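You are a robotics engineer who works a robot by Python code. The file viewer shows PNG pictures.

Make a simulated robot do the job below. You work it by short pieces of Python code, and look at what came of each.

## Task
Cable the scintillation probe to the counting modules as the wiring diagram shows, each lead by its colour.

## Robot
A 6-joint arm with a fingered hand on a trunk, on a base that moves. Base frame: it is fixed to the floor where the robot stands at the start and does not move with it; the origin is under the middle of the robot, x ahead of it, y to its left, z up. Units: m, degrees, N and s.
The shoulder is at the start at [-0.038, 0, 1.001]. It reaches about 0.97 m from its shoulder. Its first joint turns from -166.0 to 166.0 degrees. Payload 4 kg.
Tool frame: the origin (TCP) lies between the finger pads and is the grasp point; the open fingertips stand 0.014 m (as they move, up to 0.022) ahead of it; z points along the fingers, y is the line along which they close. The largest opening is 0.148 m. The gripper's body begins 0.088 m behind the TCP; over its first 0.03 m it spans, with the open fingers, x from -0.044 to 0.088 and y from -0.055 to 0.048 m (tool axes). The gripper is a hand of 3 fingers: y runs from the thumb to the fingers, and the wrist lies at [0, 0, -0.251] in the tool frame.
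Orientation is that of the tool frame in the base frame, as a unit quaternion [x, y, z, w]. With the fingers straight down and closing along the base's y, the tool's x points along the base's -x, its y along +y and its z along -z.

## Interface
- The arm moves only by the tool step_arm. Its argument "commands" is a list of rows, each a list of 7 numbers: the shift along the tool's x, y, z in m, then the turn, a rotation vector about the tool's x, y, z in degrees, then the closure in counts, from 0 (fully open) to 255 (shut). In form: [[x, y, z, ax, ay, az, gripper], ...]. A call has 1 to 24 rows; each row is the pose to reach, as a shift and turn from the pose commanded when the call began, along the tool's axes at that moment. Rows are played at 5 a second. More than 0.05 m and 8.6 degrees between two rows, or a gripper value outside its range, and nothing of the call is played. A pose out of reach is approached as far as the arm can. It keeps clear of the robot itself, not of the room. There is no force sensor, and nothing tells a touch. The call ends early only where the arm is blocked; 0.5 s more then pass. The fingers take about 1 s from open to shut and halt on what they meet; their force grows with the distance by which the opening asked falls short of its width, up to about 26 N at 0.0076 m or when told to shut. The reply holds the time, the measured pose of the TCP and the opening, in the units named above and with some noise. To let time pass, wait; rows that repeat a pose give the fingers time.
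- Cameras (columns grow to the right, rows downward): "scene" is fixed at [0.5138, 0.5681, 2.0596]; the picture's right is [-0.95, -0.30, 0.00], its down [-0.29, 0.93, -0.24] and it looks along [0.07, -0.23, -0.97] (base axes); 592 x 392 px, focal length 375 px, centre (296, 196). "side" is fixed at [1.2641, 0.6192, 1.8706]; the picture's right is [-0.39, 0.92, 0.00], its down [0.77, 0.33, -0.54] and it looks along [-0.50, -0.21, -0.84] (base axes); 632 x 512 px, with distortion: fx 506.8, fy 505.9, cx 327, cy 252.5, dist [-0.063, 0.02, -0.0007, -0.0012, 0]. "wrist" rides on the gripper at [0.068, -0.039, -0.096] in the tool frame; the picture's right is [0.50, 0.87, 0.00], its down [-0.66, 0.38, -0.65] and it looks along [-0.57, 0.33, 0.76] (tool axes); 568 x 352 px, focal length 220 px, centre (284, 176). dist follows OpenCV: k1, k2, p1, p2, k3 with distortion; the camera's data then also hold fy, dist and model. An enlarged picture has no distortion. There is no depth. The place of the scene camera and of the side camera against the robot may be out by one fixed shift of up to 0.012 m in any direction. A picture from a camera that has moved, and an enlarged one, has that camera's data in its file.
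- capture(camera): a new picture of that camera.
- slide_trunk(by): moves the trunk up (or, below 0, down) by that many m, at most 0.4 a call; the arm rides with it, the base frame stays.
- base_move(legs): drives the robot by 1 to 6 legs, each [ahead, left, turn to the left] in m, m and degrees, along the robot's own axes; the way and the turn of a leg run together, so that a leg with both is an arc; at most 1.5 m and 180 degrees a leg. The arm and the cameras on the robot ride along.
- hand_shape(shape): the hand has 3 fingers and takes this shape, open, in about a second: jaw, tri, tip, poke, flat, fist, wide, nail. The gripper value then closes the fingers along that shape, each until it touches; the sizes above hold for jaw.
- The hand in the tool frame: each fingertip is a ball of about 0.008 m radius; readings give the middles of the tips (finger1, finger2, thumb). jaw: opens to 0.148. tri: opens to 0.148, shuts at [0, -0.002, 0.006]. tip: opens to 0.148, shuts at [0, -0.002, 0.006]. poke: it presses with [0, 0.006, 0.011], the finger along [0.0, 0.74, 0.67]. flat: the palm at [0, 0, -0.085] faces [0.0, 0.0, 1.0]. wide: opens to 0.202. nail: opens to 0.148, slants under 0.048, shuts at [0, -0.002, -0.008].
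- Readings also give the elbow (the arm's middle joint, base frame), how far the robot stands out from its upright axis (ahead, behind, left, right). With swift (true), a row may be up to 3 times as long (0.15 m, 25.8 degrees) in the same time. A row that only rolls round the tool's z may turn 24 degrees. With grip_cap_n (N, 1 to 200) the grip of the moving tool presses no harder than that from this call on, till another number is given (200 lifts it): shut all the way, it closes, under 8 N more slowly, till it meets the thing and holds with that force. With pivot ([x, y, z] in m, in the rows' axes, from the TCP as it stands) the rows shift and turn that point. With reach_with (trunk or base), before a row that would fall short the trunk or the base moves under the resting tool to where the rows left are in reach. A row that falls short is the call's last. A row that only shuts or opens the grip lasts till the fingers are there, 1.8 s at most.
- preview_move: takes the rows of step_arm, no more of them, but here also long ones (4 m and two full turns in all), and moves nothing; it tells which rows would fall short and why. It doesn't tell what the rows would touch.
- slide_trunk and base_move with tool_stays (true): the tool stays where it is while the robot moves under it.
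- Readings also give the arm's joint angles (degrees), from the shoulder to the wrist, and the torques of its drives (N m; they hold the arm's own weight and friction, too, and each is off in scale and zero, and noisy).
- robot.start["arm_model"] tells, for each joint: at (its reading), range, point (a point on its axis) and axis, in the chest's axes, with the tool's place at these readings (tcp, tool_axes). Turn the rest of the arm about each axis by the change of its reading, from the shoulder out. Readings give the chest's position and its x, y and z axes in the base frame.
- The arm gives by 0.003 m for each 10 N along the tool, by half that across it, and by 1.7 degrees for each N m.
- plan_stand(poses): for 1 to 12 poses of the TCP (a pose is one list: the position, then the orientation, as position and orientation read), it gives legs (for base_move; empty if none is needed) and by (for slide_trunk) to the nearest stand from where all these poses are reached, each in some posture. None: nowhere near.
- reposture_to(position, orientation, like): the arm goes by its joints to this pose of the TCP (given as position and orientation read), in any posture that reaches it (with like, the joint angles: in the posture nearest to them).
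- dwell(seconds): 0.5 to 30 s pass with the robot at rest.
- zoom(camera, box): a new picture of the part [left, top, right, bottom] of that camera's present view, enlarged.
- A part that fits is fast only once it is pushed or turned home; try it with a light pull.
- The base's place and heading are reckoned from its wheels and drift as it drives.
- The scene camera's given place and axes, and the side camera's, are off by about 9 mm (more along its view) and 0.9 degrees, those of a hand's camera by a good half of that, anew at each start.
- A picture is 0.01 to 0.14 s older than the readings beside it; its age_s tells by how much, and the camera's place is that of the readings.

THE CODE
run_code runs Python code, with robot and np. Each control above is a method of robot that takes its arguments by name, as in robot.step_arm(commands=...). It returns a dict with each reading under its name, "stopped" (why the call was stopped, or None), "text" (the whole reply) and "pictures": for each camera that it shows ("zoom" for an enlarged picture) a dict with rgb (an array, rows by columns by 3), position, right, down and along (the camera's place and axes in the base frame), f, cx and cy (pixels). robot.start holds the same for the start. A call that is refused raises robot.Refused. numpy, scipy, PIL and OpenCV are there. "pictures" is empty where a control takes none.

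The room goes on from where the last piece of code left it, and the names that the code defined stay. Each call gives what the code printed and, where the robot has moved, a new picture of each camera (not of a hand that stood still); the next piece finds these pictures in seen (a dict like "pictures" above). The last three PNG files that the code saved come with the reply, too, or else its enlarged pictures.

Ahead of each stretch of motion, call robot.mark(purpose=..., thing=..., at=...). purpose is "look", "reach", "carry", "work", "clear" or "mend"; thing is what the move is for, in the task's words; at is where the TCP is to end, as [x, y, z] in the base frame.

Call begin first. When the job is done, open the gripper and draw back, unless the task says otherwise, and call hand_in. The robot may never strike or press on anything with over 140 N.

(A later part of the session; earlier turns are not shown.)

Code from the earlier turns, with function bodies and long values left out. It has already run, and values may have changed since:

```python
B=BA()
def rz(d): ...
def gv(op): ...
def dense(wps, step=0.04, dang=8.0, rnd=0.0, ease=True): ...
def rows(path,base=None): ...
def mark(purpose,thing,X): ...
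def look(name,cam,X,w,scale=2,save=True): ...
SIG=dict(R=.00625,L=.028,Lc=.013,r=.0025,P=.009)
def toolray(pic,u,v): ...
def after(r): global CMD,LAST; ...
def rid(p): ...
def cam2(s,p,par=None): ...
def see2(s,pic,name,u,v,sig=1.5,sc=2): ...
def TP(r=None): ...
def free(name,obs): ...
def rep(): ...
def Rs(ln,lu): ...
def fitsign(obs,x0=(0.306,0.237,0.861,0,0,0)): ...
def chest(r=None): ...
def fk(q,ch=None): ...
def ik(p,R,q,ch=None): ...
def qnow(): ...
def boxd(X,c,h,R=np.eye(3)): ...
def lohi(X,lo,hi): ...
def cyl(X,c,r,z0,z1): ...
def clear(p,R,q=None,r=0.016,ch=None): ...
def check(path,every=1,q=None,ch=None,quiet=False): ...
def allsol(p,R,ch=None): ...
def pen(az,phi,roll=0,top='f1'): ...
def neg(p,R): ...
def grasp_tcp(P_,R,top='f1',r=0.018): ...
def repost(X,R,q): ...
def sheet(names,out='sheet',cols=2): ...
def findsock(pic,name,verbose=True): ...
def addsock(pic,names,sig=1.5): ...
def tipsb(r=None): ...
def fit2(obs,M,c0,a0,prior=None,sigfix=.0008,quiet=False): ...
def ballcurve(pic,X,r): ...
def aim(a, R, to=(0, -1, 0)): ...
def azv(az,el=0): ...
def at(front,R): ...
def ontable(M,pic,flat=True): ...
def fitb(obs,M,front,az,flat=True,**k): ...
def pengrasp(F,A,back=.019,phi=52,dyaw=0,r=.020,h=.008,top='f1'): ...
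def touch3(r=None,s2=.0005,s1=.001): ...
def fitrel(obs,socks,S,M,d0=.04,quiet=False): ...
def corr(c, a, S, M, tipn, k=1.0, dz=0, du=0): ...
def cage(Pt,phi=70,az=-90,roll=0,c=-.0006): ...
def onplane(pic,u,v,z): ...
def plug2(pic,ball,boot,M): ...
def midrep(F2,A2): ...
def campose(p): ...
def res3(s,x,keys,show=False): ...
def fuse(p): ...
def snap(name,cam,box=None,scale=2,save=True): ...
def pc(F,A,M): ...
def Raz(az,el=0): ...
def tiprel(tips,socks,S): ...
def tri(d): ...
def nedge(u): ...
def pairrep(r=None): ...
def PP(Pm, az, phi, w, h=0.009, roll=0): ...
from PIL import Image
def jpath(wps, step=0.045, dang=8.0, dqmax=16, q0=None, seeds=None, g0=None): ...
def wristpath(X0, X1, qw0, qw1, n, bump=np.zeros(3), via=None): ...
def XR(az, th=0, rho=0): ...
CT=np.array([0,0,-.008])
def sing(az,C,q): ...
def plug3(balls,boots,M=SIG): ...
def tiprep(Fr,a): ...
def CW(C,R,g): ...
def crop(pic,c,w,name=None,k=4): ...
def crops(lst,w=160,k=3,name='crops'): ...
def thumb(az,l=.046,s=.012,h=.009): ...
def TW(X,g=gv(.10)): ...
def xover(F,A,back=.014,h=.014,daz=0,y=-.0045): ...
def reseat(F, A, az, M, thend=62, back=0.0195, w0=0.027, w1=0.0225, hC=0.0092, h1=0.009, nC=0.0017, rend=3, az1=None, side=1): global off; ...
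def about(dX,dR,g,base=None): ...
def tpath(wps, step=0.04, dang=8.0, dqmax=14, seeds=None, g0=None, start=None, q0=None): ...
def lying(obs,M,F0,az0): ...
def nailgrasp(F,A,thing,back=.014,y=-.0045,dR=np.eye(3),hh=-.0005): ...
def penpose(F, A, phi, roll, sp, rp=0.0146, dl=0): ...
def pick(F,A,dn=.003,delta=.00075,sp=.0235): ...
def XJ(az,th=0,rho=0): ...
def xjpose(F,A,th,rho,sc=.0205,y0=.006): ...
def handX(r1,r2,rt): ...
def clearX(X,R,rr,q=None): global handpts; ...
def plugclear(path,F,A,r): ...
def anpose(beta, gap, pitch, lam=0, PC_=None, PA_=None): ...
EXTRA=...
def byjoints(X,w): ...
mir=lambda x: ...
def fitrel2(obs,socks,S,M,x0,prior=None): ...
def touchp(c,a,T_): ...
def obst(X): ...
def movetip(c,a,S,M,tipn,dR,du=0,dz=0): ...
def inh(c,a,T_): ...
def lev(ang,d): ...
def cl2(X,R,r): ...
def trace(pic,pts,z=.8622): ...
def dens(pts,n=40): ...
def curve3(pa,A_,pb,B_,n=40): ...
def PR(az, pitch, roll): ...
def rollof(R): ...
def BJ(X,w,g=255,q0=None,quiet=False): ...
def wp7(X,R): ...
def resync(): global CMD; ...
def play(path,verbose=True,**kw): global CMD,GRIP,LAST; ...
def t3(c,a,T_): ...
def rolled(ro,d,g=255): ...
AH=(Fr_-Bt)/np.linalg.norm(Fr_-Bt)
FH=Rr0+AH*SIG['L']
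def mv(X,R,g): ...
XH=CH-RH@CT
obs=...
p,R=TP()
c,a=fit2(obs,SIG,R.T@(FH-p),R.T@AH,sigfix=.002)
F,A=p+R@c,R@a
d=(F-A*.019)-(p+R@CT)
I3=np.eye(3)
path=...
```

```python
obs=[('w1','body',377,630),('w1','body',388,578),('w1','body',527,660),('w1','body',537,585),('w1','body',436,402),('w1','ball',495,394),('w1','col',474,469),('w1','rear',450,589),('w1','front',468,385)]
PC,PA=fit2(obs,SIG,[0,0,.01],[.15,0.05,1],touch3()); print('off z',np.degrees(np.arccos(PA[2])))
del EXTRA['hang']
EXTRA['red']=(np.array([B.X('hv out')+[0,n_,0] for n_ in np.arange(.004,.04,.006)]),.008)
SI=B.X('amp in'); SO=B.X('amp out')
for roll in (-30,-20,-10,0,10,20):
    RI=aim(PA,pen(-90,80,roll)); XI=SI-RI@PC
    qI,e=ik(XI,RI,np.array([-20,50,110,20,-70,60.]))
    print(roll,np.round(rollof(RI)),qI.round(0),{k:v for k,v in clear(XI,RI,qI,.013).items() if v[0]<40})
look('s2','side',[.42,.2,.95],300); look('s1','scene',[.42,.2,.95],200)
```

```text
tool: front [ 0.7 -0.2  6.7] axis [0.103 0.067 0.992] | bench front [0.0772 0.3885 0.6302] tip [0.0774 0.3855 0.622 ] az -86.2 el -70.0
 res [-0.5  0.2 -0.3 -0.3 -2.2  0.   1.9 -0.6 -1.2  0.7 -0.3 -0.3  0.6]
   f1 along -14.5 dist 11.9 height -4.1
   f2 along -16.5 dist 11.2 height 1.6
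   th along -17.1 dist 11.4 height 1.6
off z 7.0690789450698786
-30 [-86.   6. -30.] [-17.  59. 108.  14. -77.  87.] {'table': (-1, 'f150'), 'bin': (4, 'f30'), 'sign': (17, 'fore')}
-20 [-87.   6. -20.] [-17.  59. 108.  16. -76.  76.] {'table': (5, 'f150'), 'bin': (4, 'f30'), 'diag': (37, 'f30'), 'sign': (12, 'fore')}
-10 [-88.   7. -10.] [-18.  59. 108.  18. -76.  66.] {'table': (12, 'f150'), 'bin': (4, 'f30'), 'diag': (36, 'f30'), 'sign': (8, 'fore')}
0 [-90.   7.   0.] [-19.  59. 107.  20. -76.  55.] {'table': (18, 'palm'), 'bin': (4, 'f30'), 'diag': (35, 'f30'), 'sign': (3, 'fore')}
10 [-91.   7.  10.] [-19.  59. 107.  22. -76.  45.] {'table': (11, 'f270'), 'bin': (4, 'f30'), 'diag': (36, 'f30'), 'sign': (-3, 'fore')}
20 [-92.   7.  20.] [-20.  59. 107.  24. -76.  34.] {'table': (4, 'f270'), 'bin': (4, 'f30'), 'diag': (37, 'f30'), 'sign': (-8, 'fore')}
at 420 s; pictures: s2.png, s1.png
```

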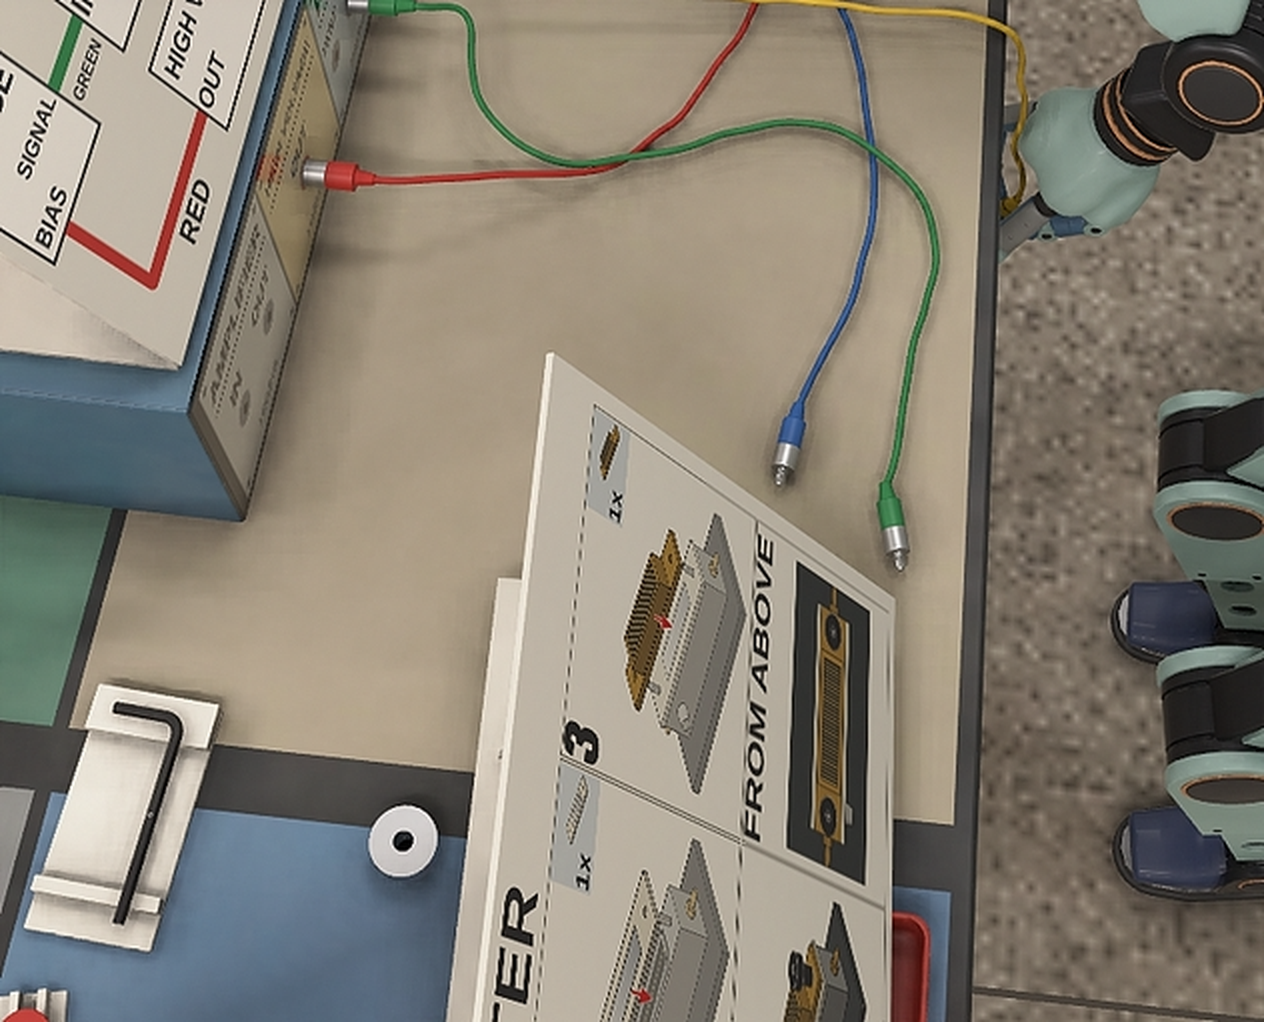

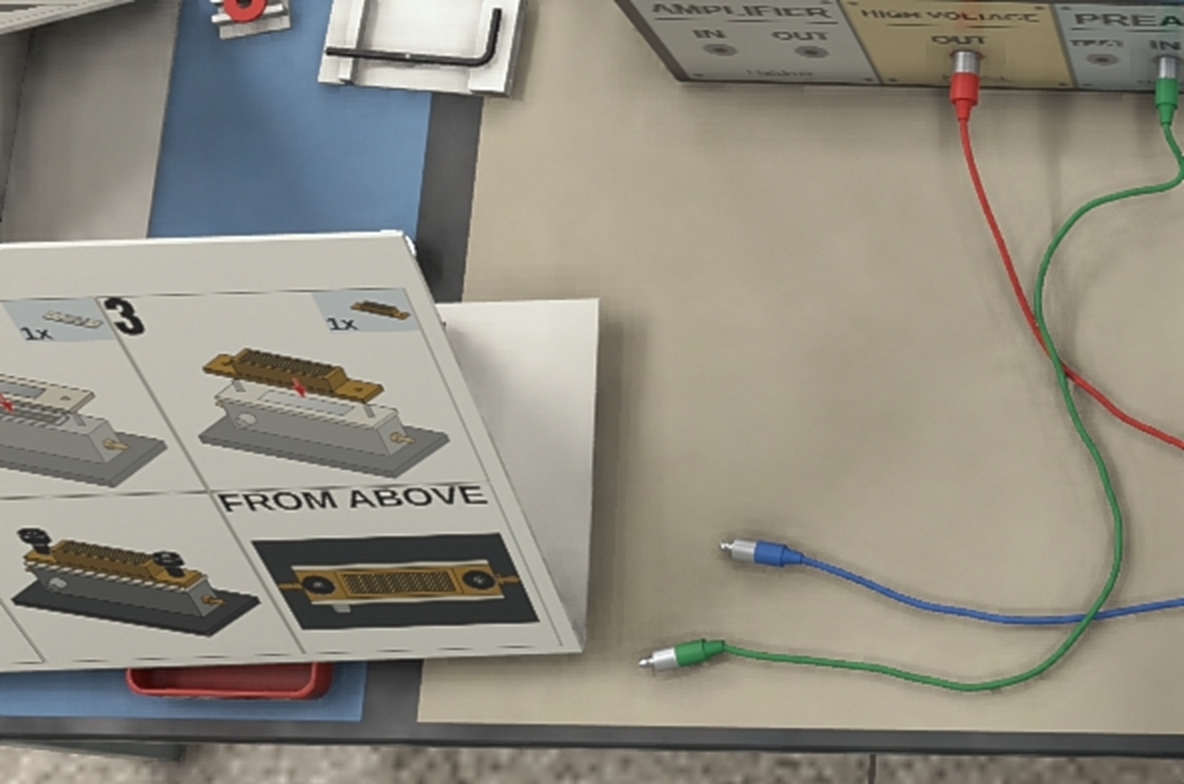

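```python
RI=rz(1)@aim(PA,pen(-90,80,-12)); XI=SI+[0,SIG['P']+.008,0]-RI@PC
qI,e=ik(XI,RI,np.array([-20,50,110,20,-70,60.])); print(qI,XI)
ww=[BJ([.068,.425,.675],[-28,-50,-141]),BJ([.03,.442,.745],[-37,-32,-129]),BJ([-.03,.44,.845],[-60,-17,-92]),BJ([-.04,.395,.94],[-70,-12,-52]),BJ([.05,.278,1.005],[-46,-14,-26]),BJ([.17,.185,1.02],[-18,-24,8]),BJ([.285,.135,.99],[2,-44,45]),BJ([.355,.07,.94],[13,-68,67])]
path=tpath([w[0] for w in ww]+[(XI,RI,255)],step=.034,dang=10,dqmax=12,seeds={**{i:w[1] for i,w in enumerate(ww)},8:qI})
check(path,every=3); pv=robot.preview_move(commands=rows(path[:22])); print(pv['text'][:300])
q=qnow()
for i in range(len(path)):
    q,_=ik(path[i][0],path[i][1],q); c_={k:v for k,v in clear(path[i][0],path[i][1],q,.013).items() if v[0]<30}
    if c_: print(i,path[i][0].round(3),c_)
```

```text
[-17.9442  58.2129 111.0029  16.4232 -78.5073  68.8599] [0.3802 0.0235 0.9139]
[0.068 0.425 0.675] [  45.   70.  138.  -28.  -50. -141.] [-84.  67. 173.]
[0.03  0.442 0.745] [  51.   53.  141.  -37.  -32. -129.] [-79.  74. 162.]
[-0.03   0.44   0.845] [ 56.  33. 142. -60. -17. -92.] [-99.  76. 167.]
[-0.04   0.395  0.94 ] [ 50.  15. 144. -70. -12. -52.] [-119.   68.  165.]
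[0.05  0.278 1.005] [ 30.   7. 144. -46. -14. -26.] [-105.   55.  121.]
[0.17  0.185 1.02 ] [ 11.  11. 141. -18. -24.   8.] [-91.  44.  63.]
[0.285 0.135 0.99 ] [ -6.  24. 138.   2. -44.  45.] [-84.  34.  14.]
[0.355 0.07  0.94 ] [-16.  45. 125.  13. -68.  67.] [-86.  18. -10.]
0 [0.075 0.403 0.648] [  41.   75.  133.  -25.  -55. -141.] dq 2 
3 [0.039 0.441 0.73 ] [  50.   57.  141.  -35.  -35. -133.] dq 8 
6 [-0.016  0.441  0.813] [  55.   39.  142.  -53.  -21. -105.] dq 11 
9 [-0.037  0.424  0.897] [ 53.  23. 144. -67. -13. -70.] dq 12 
12 [-0.024  0.361  0.967] [ 45.  11. 145. -65. -12. -42.] dq 6 
15 [0.038 0.29  1.001] [ 32.   7. 144. -49. -14. -29.] dq 6 
18 [0.108 0.227 1.016] [ 20.   8. 142. -32. -18. -10.] dq 7 
21 [0.179 0.18  1.02 ] [ 10.  12. 141. -16. -25.  11.] dq 7 
24 [0.251 0.152 1.003] [ -1.  19. 140.  -4. -37.  34.] dq 8 
27 [0.323 0.106 0.967] [-11.  34. 133.   8. -56.  58.] dq 8 
30 [0.375 0.036 0.92 ] [-18.  55. 115.  16. -76.  69.] dq 8 
31 [0.38  0.023 0.914] [-18.  58. 111.  16. -79.  69.] dq 4 
rows 32 max dq 12 {'table': (10, 'f150', 31), 'bin': (20, 'f30', 31), 'diag': (47, 'f30', 31), 'probe': (30, 'f150', 16), 'sign': (10, 'wrist', 31), 'green': (159, 'f150', 24), 'gcord': (123, 'f150', 26), 'blue': (216, 'f150', 19), 'bcord': (108, 'f270', 17), 'yellow': (183, 'f150', 23), 'red': (73, 'f150', 29)}
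every row is in reach
fingertips at the last pose, as now bent (base frame): [[0.744, 0.379, 1.03], [0.726, 0.374, 1.03], [0.733, 0.389, 1.017]]
30 [0.375 0.036 0.92 ] {'table': (19, 'f150'), 'sign': (15, 'wrist')}
31 [0.38  0.023 0.914] {'table': (10, 'f150'), 'bin': (20, 'f30'), 'sign': (10, 'wrist')}
at 421 s; pictures: scene, wrist, side
```

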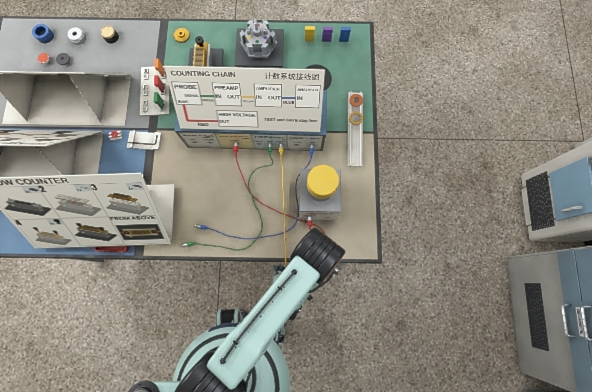

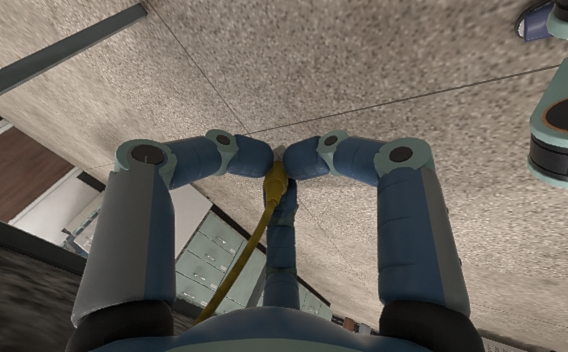

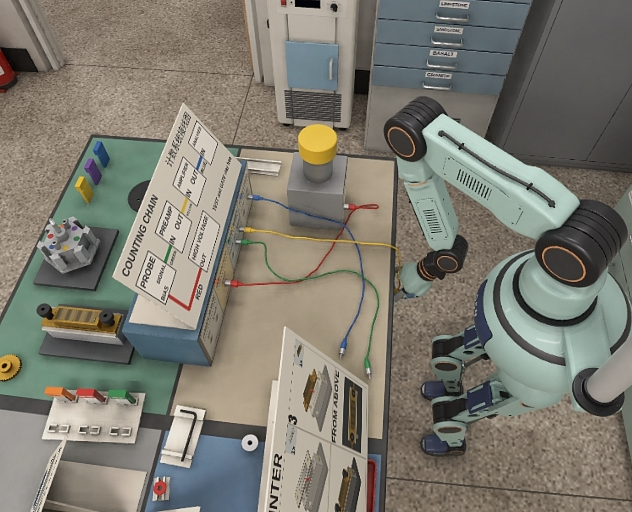

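```python
mark('carry','yellow lead',path[-1][0]); play(path[:18],swift=True); PATH=path
look('s2','side',[.1,.27,.92],260)
```

```text
t 425.4 stopped None TCP [0.0842 0.2469 1.012 ] z [-0.1067 -0.5972 -0.795 ] yaz -49.9 w 0.0094
  cmd-meas mm [ 0.5586 -1.0587  0.0309] deg [-0.3126  0.1726  0.0056]
  tips [[0.0098, 0.0055, -0.009], [-0.0099, 0.0055, -0.0092], [-0.0003, -0.0127, -0.0096]] q [24.0, 7.2, 0.0, 143.0, -37.8, -15.7, -15.8] tau [0.29, -12.1, -0.31, -3.67, 0.18, -0.45, 0.06]
at 426 s; pictures: scene, wrist, side, s2.png
```

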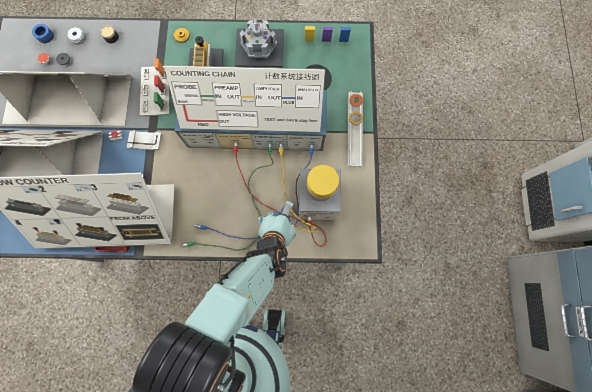

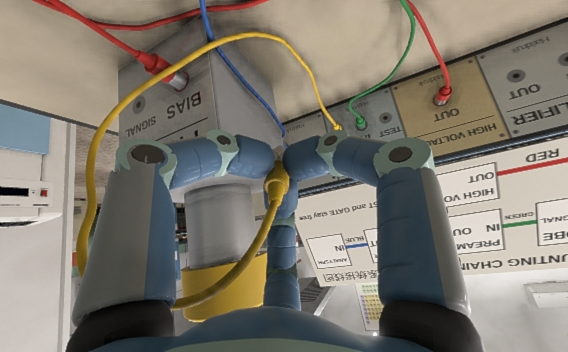

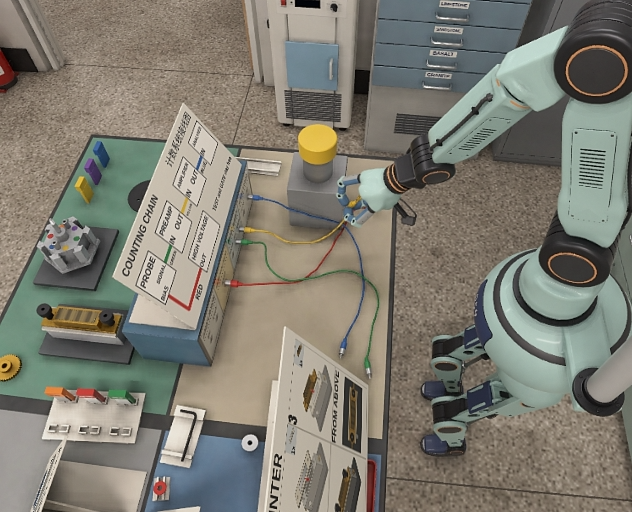

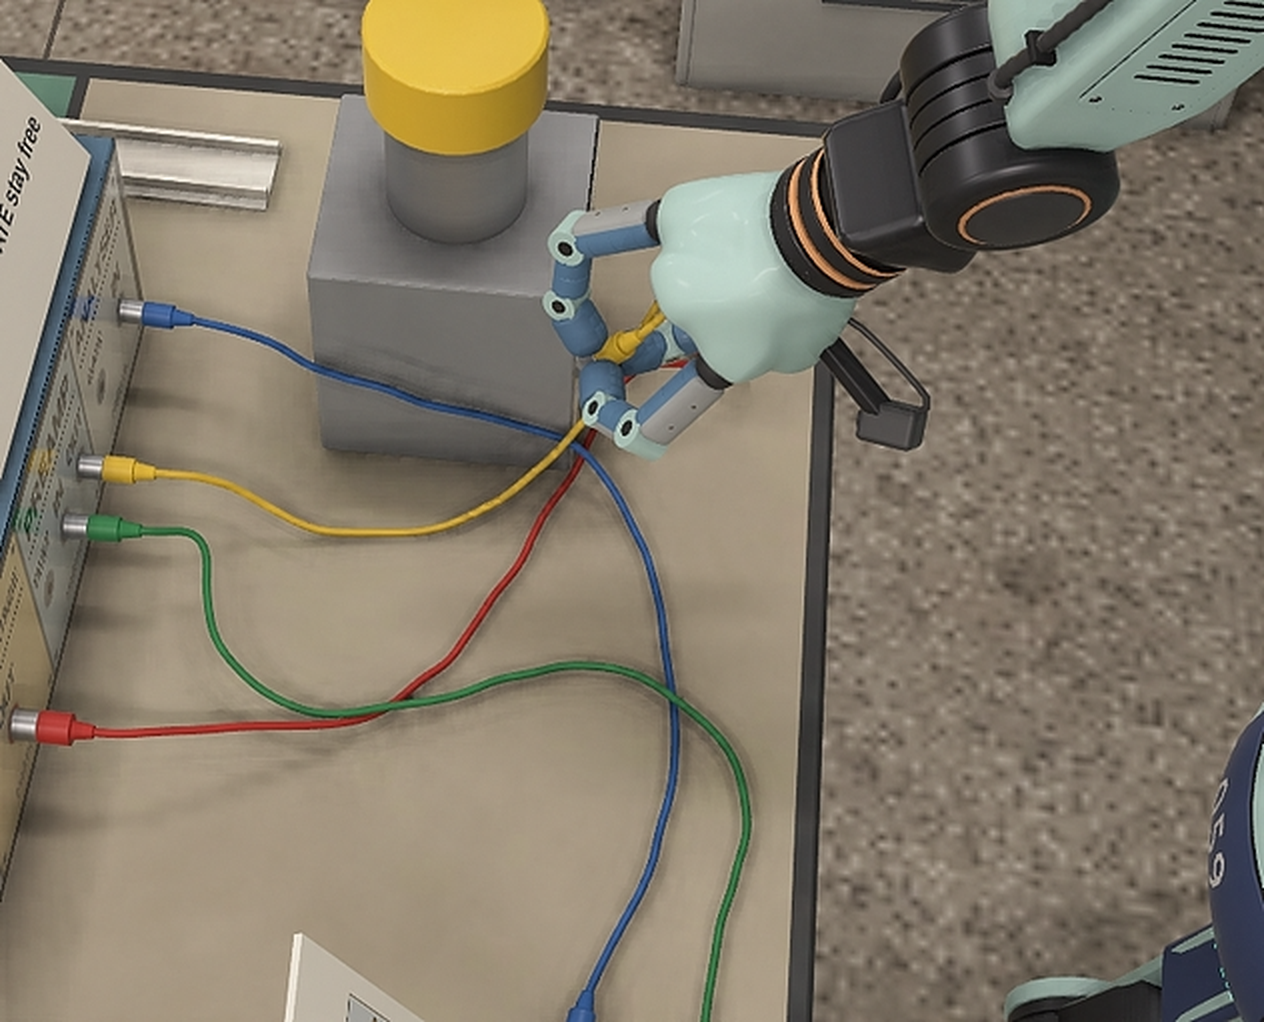

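```python
look('sb','side',SI+[0,.025,0],70); look('ca','scene',SI+[0,.03,0],70)
Image.open('sb.png').save('sb0.png'); Image.open('ca.png').save('ca0.png')
mark('carry','yellow lead',PATH[-1][0]); play(PATH[18:],swift=True)
snap('wb','wrist',[214,86,374,185]); look('sb','side',SI+[0,.025,0],70); look('ca','scene',SI+[0,.03,0],70)
```

```text
t 428.8 stopped None TCP [0.3812 0.0238 0.9137] z [ 0.0516 -0.9922 -0.1131] yaz -175.0 w 0.0094
  cmd-meas mm [-1.0152 -0.273   0.2091] deg [ 0.3157  0.2514 -0.0969]
  tips [[0.0098, 0.0055, -0.009], [-0.0099, 0.0055, -0.0092], [-0.0003, -0.0127, -0.0096]] q [-18.1, 58.6, 0.0, 110.8, 16.4, -79.0, 69.2] tau [-1.64, -24.44, -0.28, -2.73, 0.17, -0.8, 0.06]
at 429 s; pictures: scene, wrist, side, wb.png, sb.png, ca.png
```

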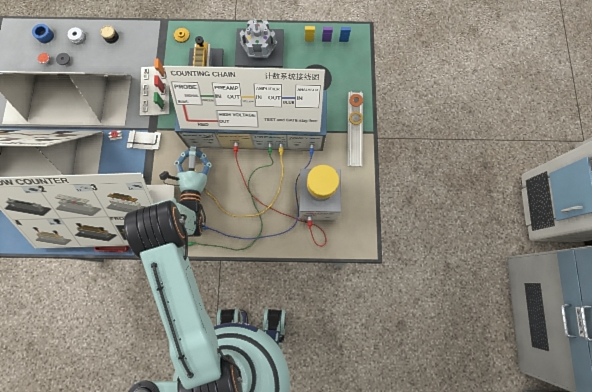

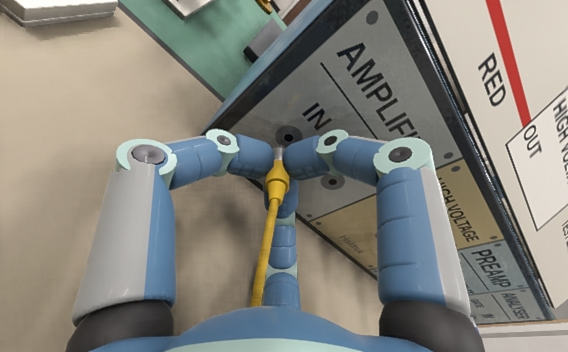

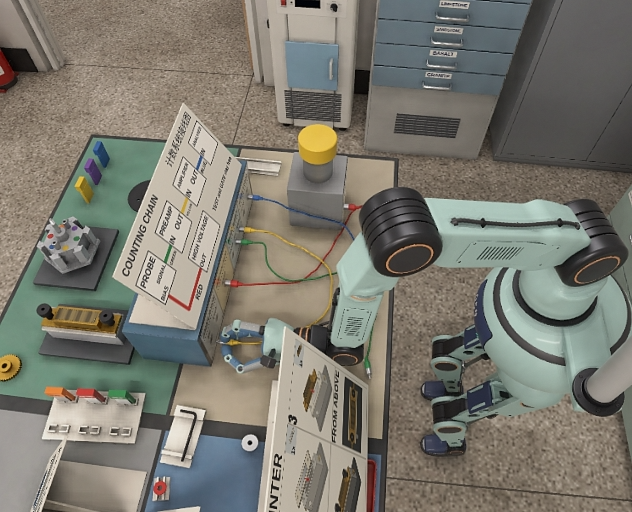

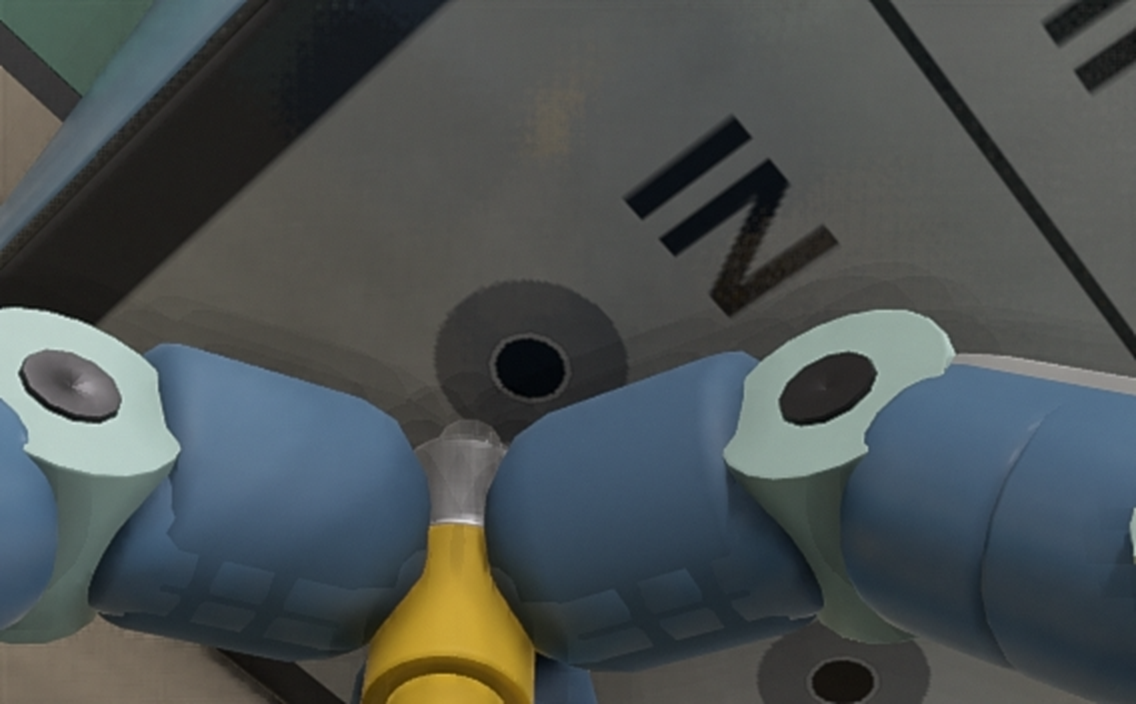

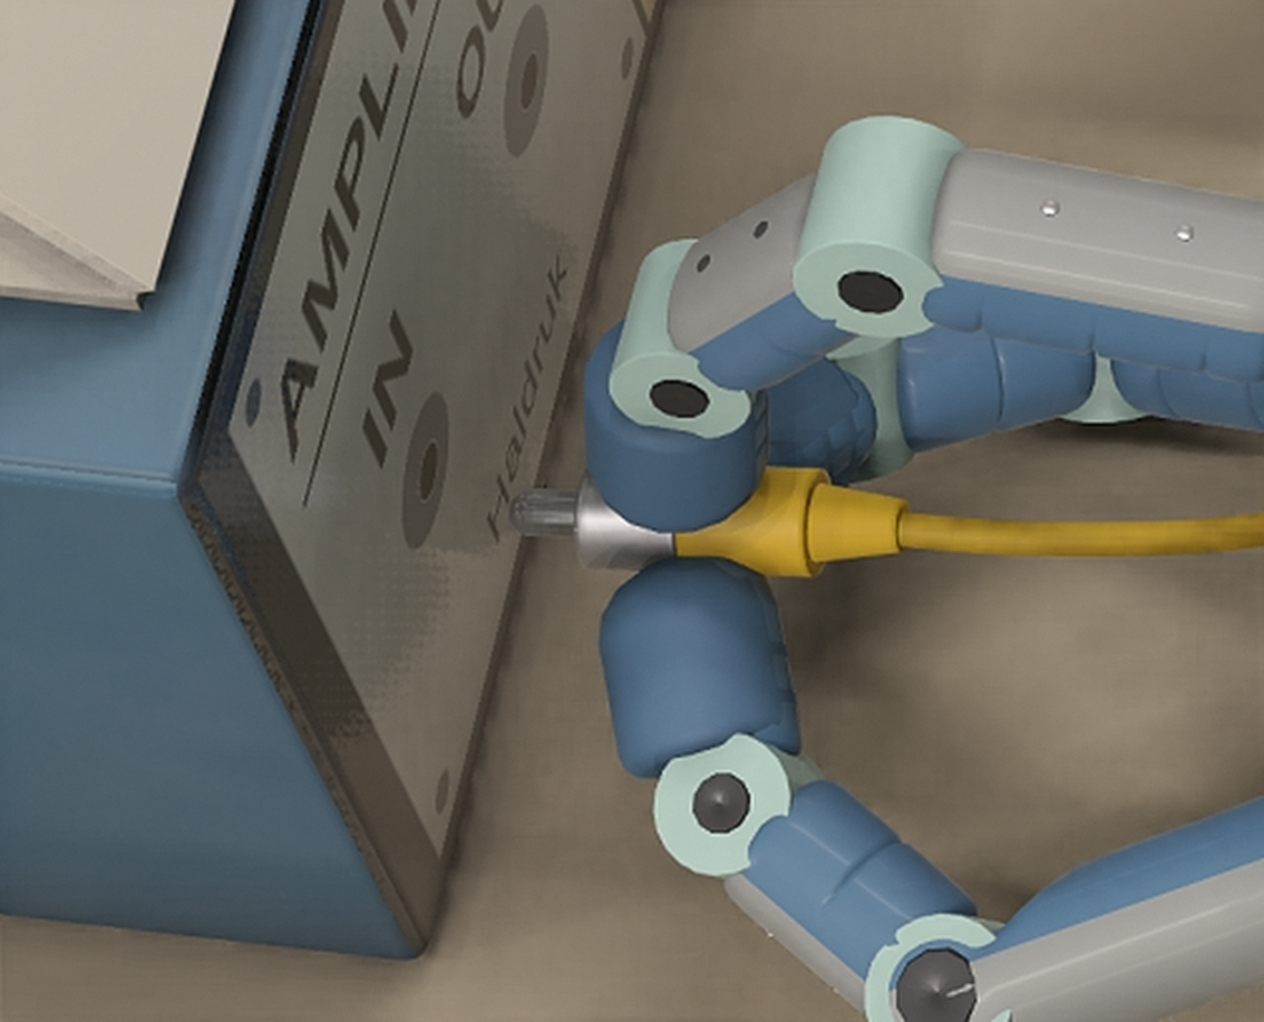

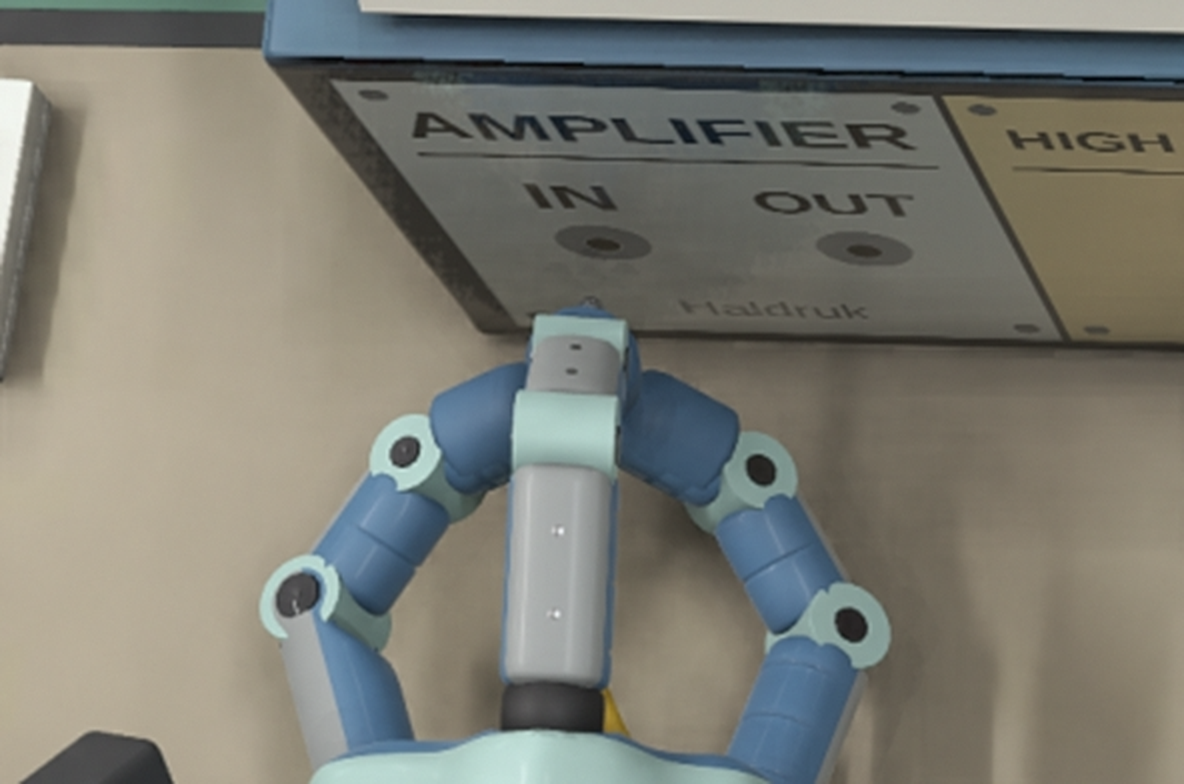

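```python
obs=[('wb','body',363,690),('wb','body',535,690),('wb','body',535,660),('wb','body',416,455),('wb','ball',470,448),('wb','col',456,523),('wb','rear',448,657),('wb','front',462,434),
     ('sb','body',790,466),('sb','body',790,576),('sb','body',600,568),('sb','ball',532,511),('sb','rear',806,522),('sb','front',577,525),('sb','col',675,545),('sb','boot',902,526),
     ('ca','ball',589,307)]
socks={'wb':(SI,(530,368)),'sb':(SI,(427,470)),'ca':(SI,(603,244))}
c,a,PC,PA=fitrel2(obs,socks,SI,SIG,[0,.017,0,-90,0],t3)
crops([('wb',(480,420)),('sb',(540,510)),('ca',(600,280))],w=140,k=4,name='crops')
look('s2','side',[.42,.27,.96],110); look('s1','scene',[.42,.27,.96],90)
```

```text
rel front [ 1.8 18.8 -2.7] tip [ 2.2 10.  -3.2] az -87.8 el -3.5 sd [0.1 0.2 0.2 0.4 0.4] offs {'wb': array([ 0.1,  0.6, -1.3]), 'sb': array([ 0.8,  0.3, -0.4]), 'ca': array([ 0.2,  0.3, -0. ])}
 res [-0.3 -0.1 -0.6 -6.8 -1.6  0.2  0.7 -0.4  1.  -1.6 -0.2  0.   0.4 -0.9  0.6  0.2 -0.6 -2.2 -0.3 -0.2  1.3 -0.2 -1.1  2.3 -1.2  1.6 -1.1 -1.5]
 tool [-1.  -1.6  6.2] [0.046 0.028 0.999] to z 3.1
   f1 along -14.5 toward tips -13.8 lateral 0.4;   f2 along -15.6 toward tips 3.0 lateral 10.7;   th along -16.1 toward tips 4.3 lateral -9.8;
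at 429 s; pictures: crops.png, s2.png, s1.png
```

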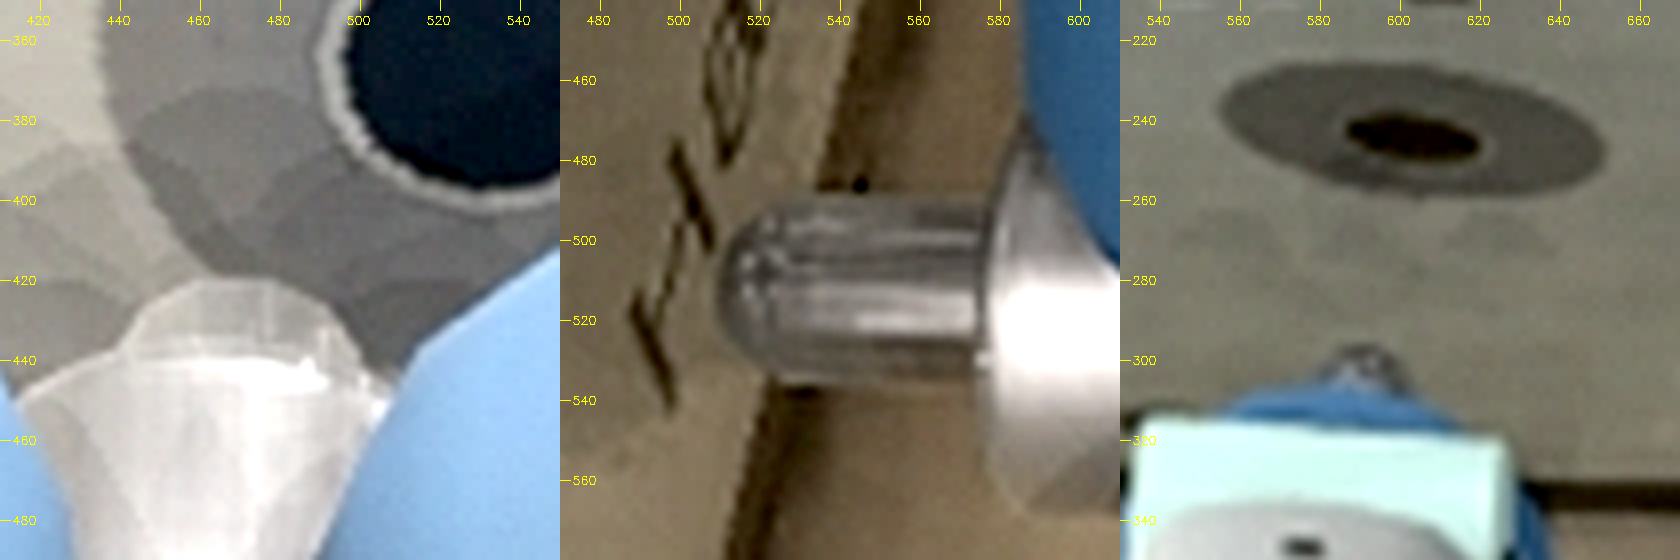

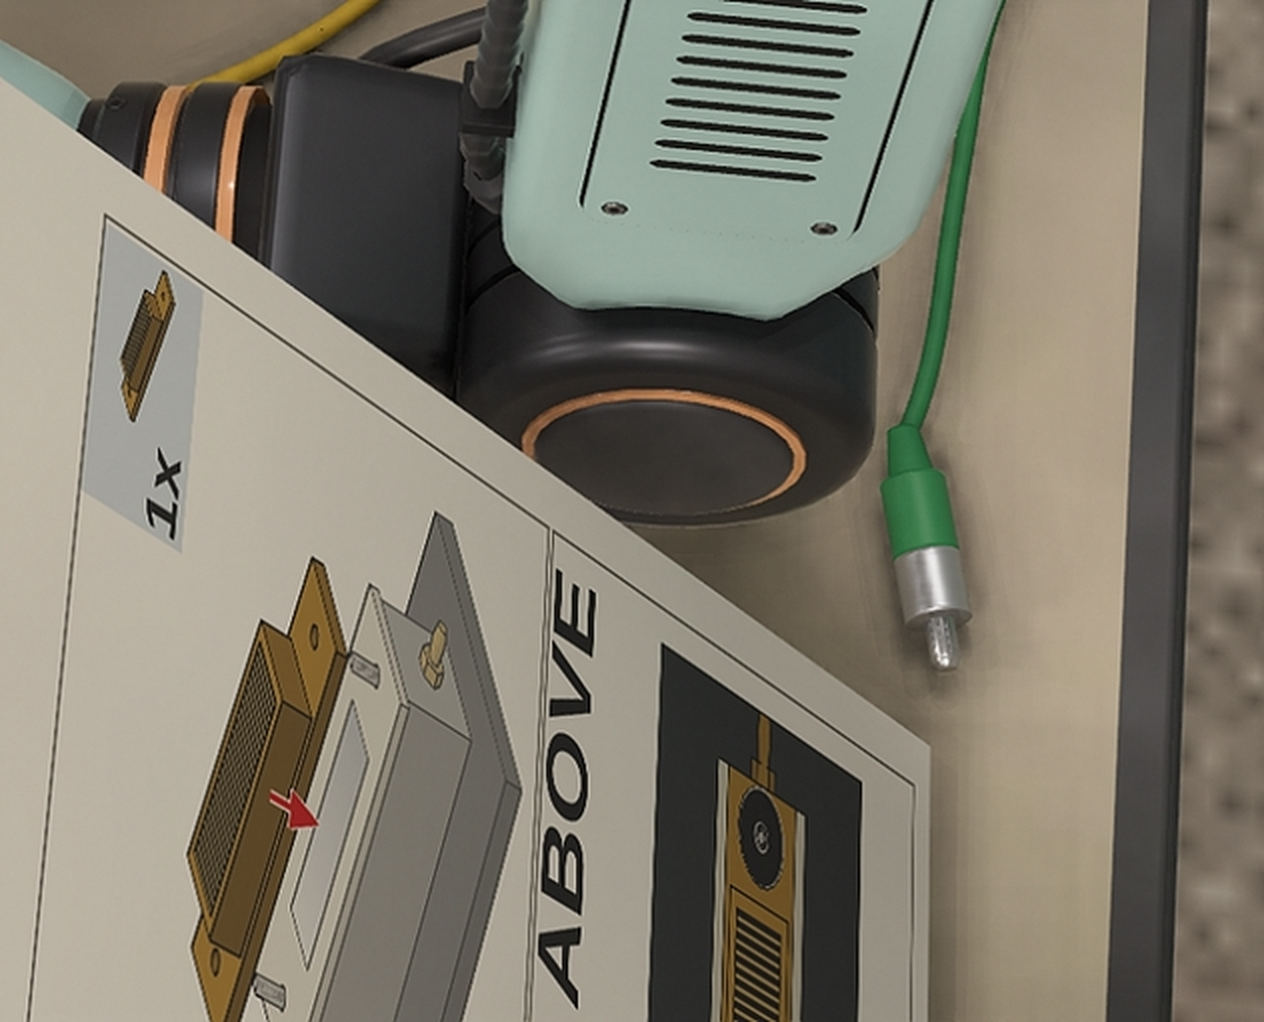

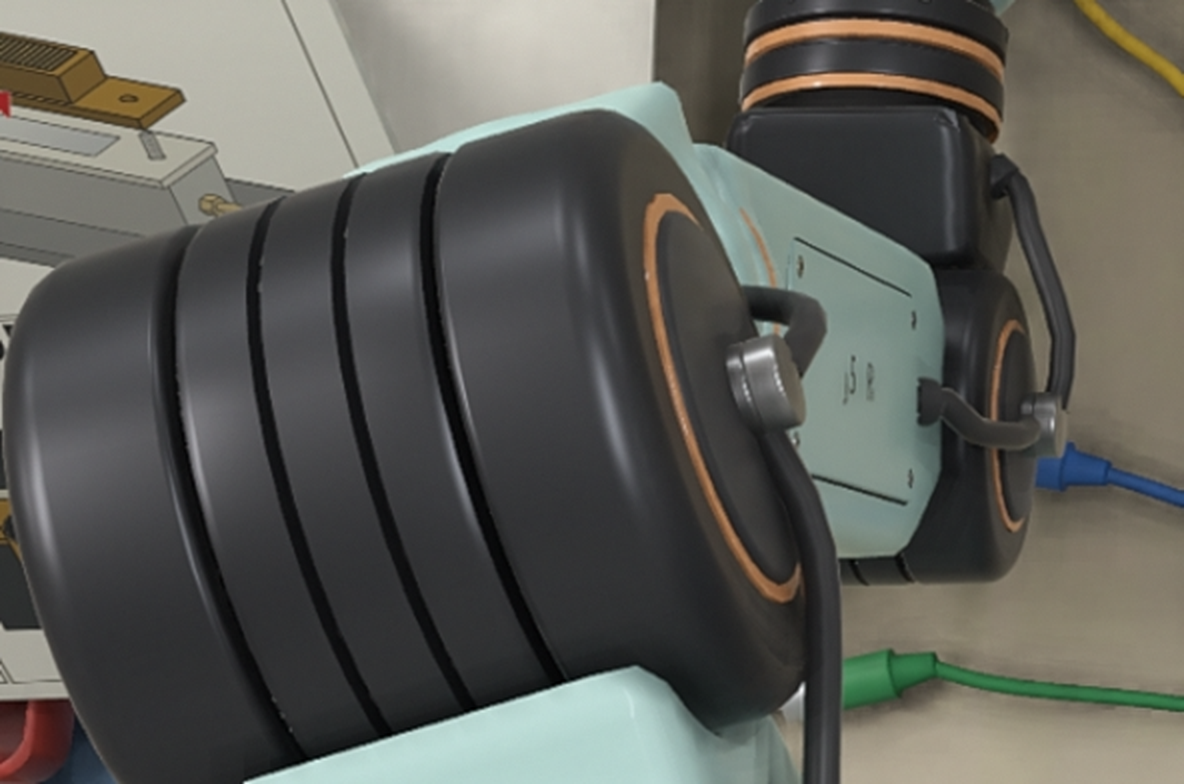

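```python
obs[3]=('wb','body',363,685); obs[6]=('wb','rear',448,657); obs[7]=('wb','front',462,439); obs[-1]=('ca','ball',591,308)
c,a,PC,PA=fitrel2(obs,socks,SI,SIG,[0,.017,0,-90,0],t3)
w_=corr(c,a,SI,SIG,.003,k=.8); print(clear(w_[0],w_[1],ik(w_[0],w_[1],qnow())[0],.013))
path=dense([w_],step=.005,dang=2,ease=False); mark('carry','yellow lead',w_[0]); play(path)
snap('wb','wrist',[214,86,374,185]); look('sb','side',SI+[0,.025,0],70); look('ca','scene',SI+[0,.03,0],70)
crops([('wb',(480,440)),('sb',(480,480)),('ca',(600,260))],w=140,k=4,name='crops')
```

```text
rel front [ 1.8 18.7 -3. ] tip [ 2.2 10.  -3.6] az -87.7 el -4.0 sd [0.1 0.2 0.2 0.4 0.4] offs {'wb': array([ 0.1,  0.6, -1.3]), 'sb': array([ 0.8,  0.3, -0.4]), 'ca': array([ 0.2,  0.3, -0. ])}
 res [-0.3  0.1 -0.3 -0.  -1.2  0.9 -0.5  0.   0.9 -4.2 -0.2  0.1  0.1 -0.5  0.7  0.  -0.9 -2.3 -0.4 -0.4  1.  -0.1 -0.2  2.  -0.8  1.7 -1.2 -1.5]
 tool [-1.3 -1.7  6.3] [0.038 0.024 0.999] to z 2.6
   f1 along -14.7 toward tips -13.9 lateral 0.2;   f2 along -15.6 toward tips 2.7 lateral 10.7;   th along -16.1 toward tips 4.3 lateral -9.8;
{'table': (11, 'f150'), 'bin': (15, 'f30'), 'diag': (43, 'f30'), 'probe': (274, 'fore'), 'sign': (6, 'fore'), 'green': (187, 'f150'), 'gcord': (172, 'palm'), 'blue': (321, 'f150'), 'bcord': (270, 'wrist'), 'yellow': (224, 'f150'), 'red': (79, 'f150')}
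t 429.6 stopped None TCP [0.3785 0.0167 0.9171] z [ 0.0191 -0.9976 -0.0662] yaz -177.7 w 0.0094
  cmd-meas mm [ 0.0174 -0.0329 -0.4397] deg [-0.1554  0.2579 -0.0887]
  tips [[0.0098, 0.0055, -0.009], [-0.0099, 0.0055, -0.0092], [-0.0003, -0.0127, -0.0096]] q [-18.6, 60.0, 0.0, 108.8, 18.6, -81.3, 68.7] tau [-1.29, -24.9, -0.22, -2.56, 0.0, -0.76, 0.12]
at 430 s; pictures: scene, wrist, side, sb.png, ca.png, crops.png
```

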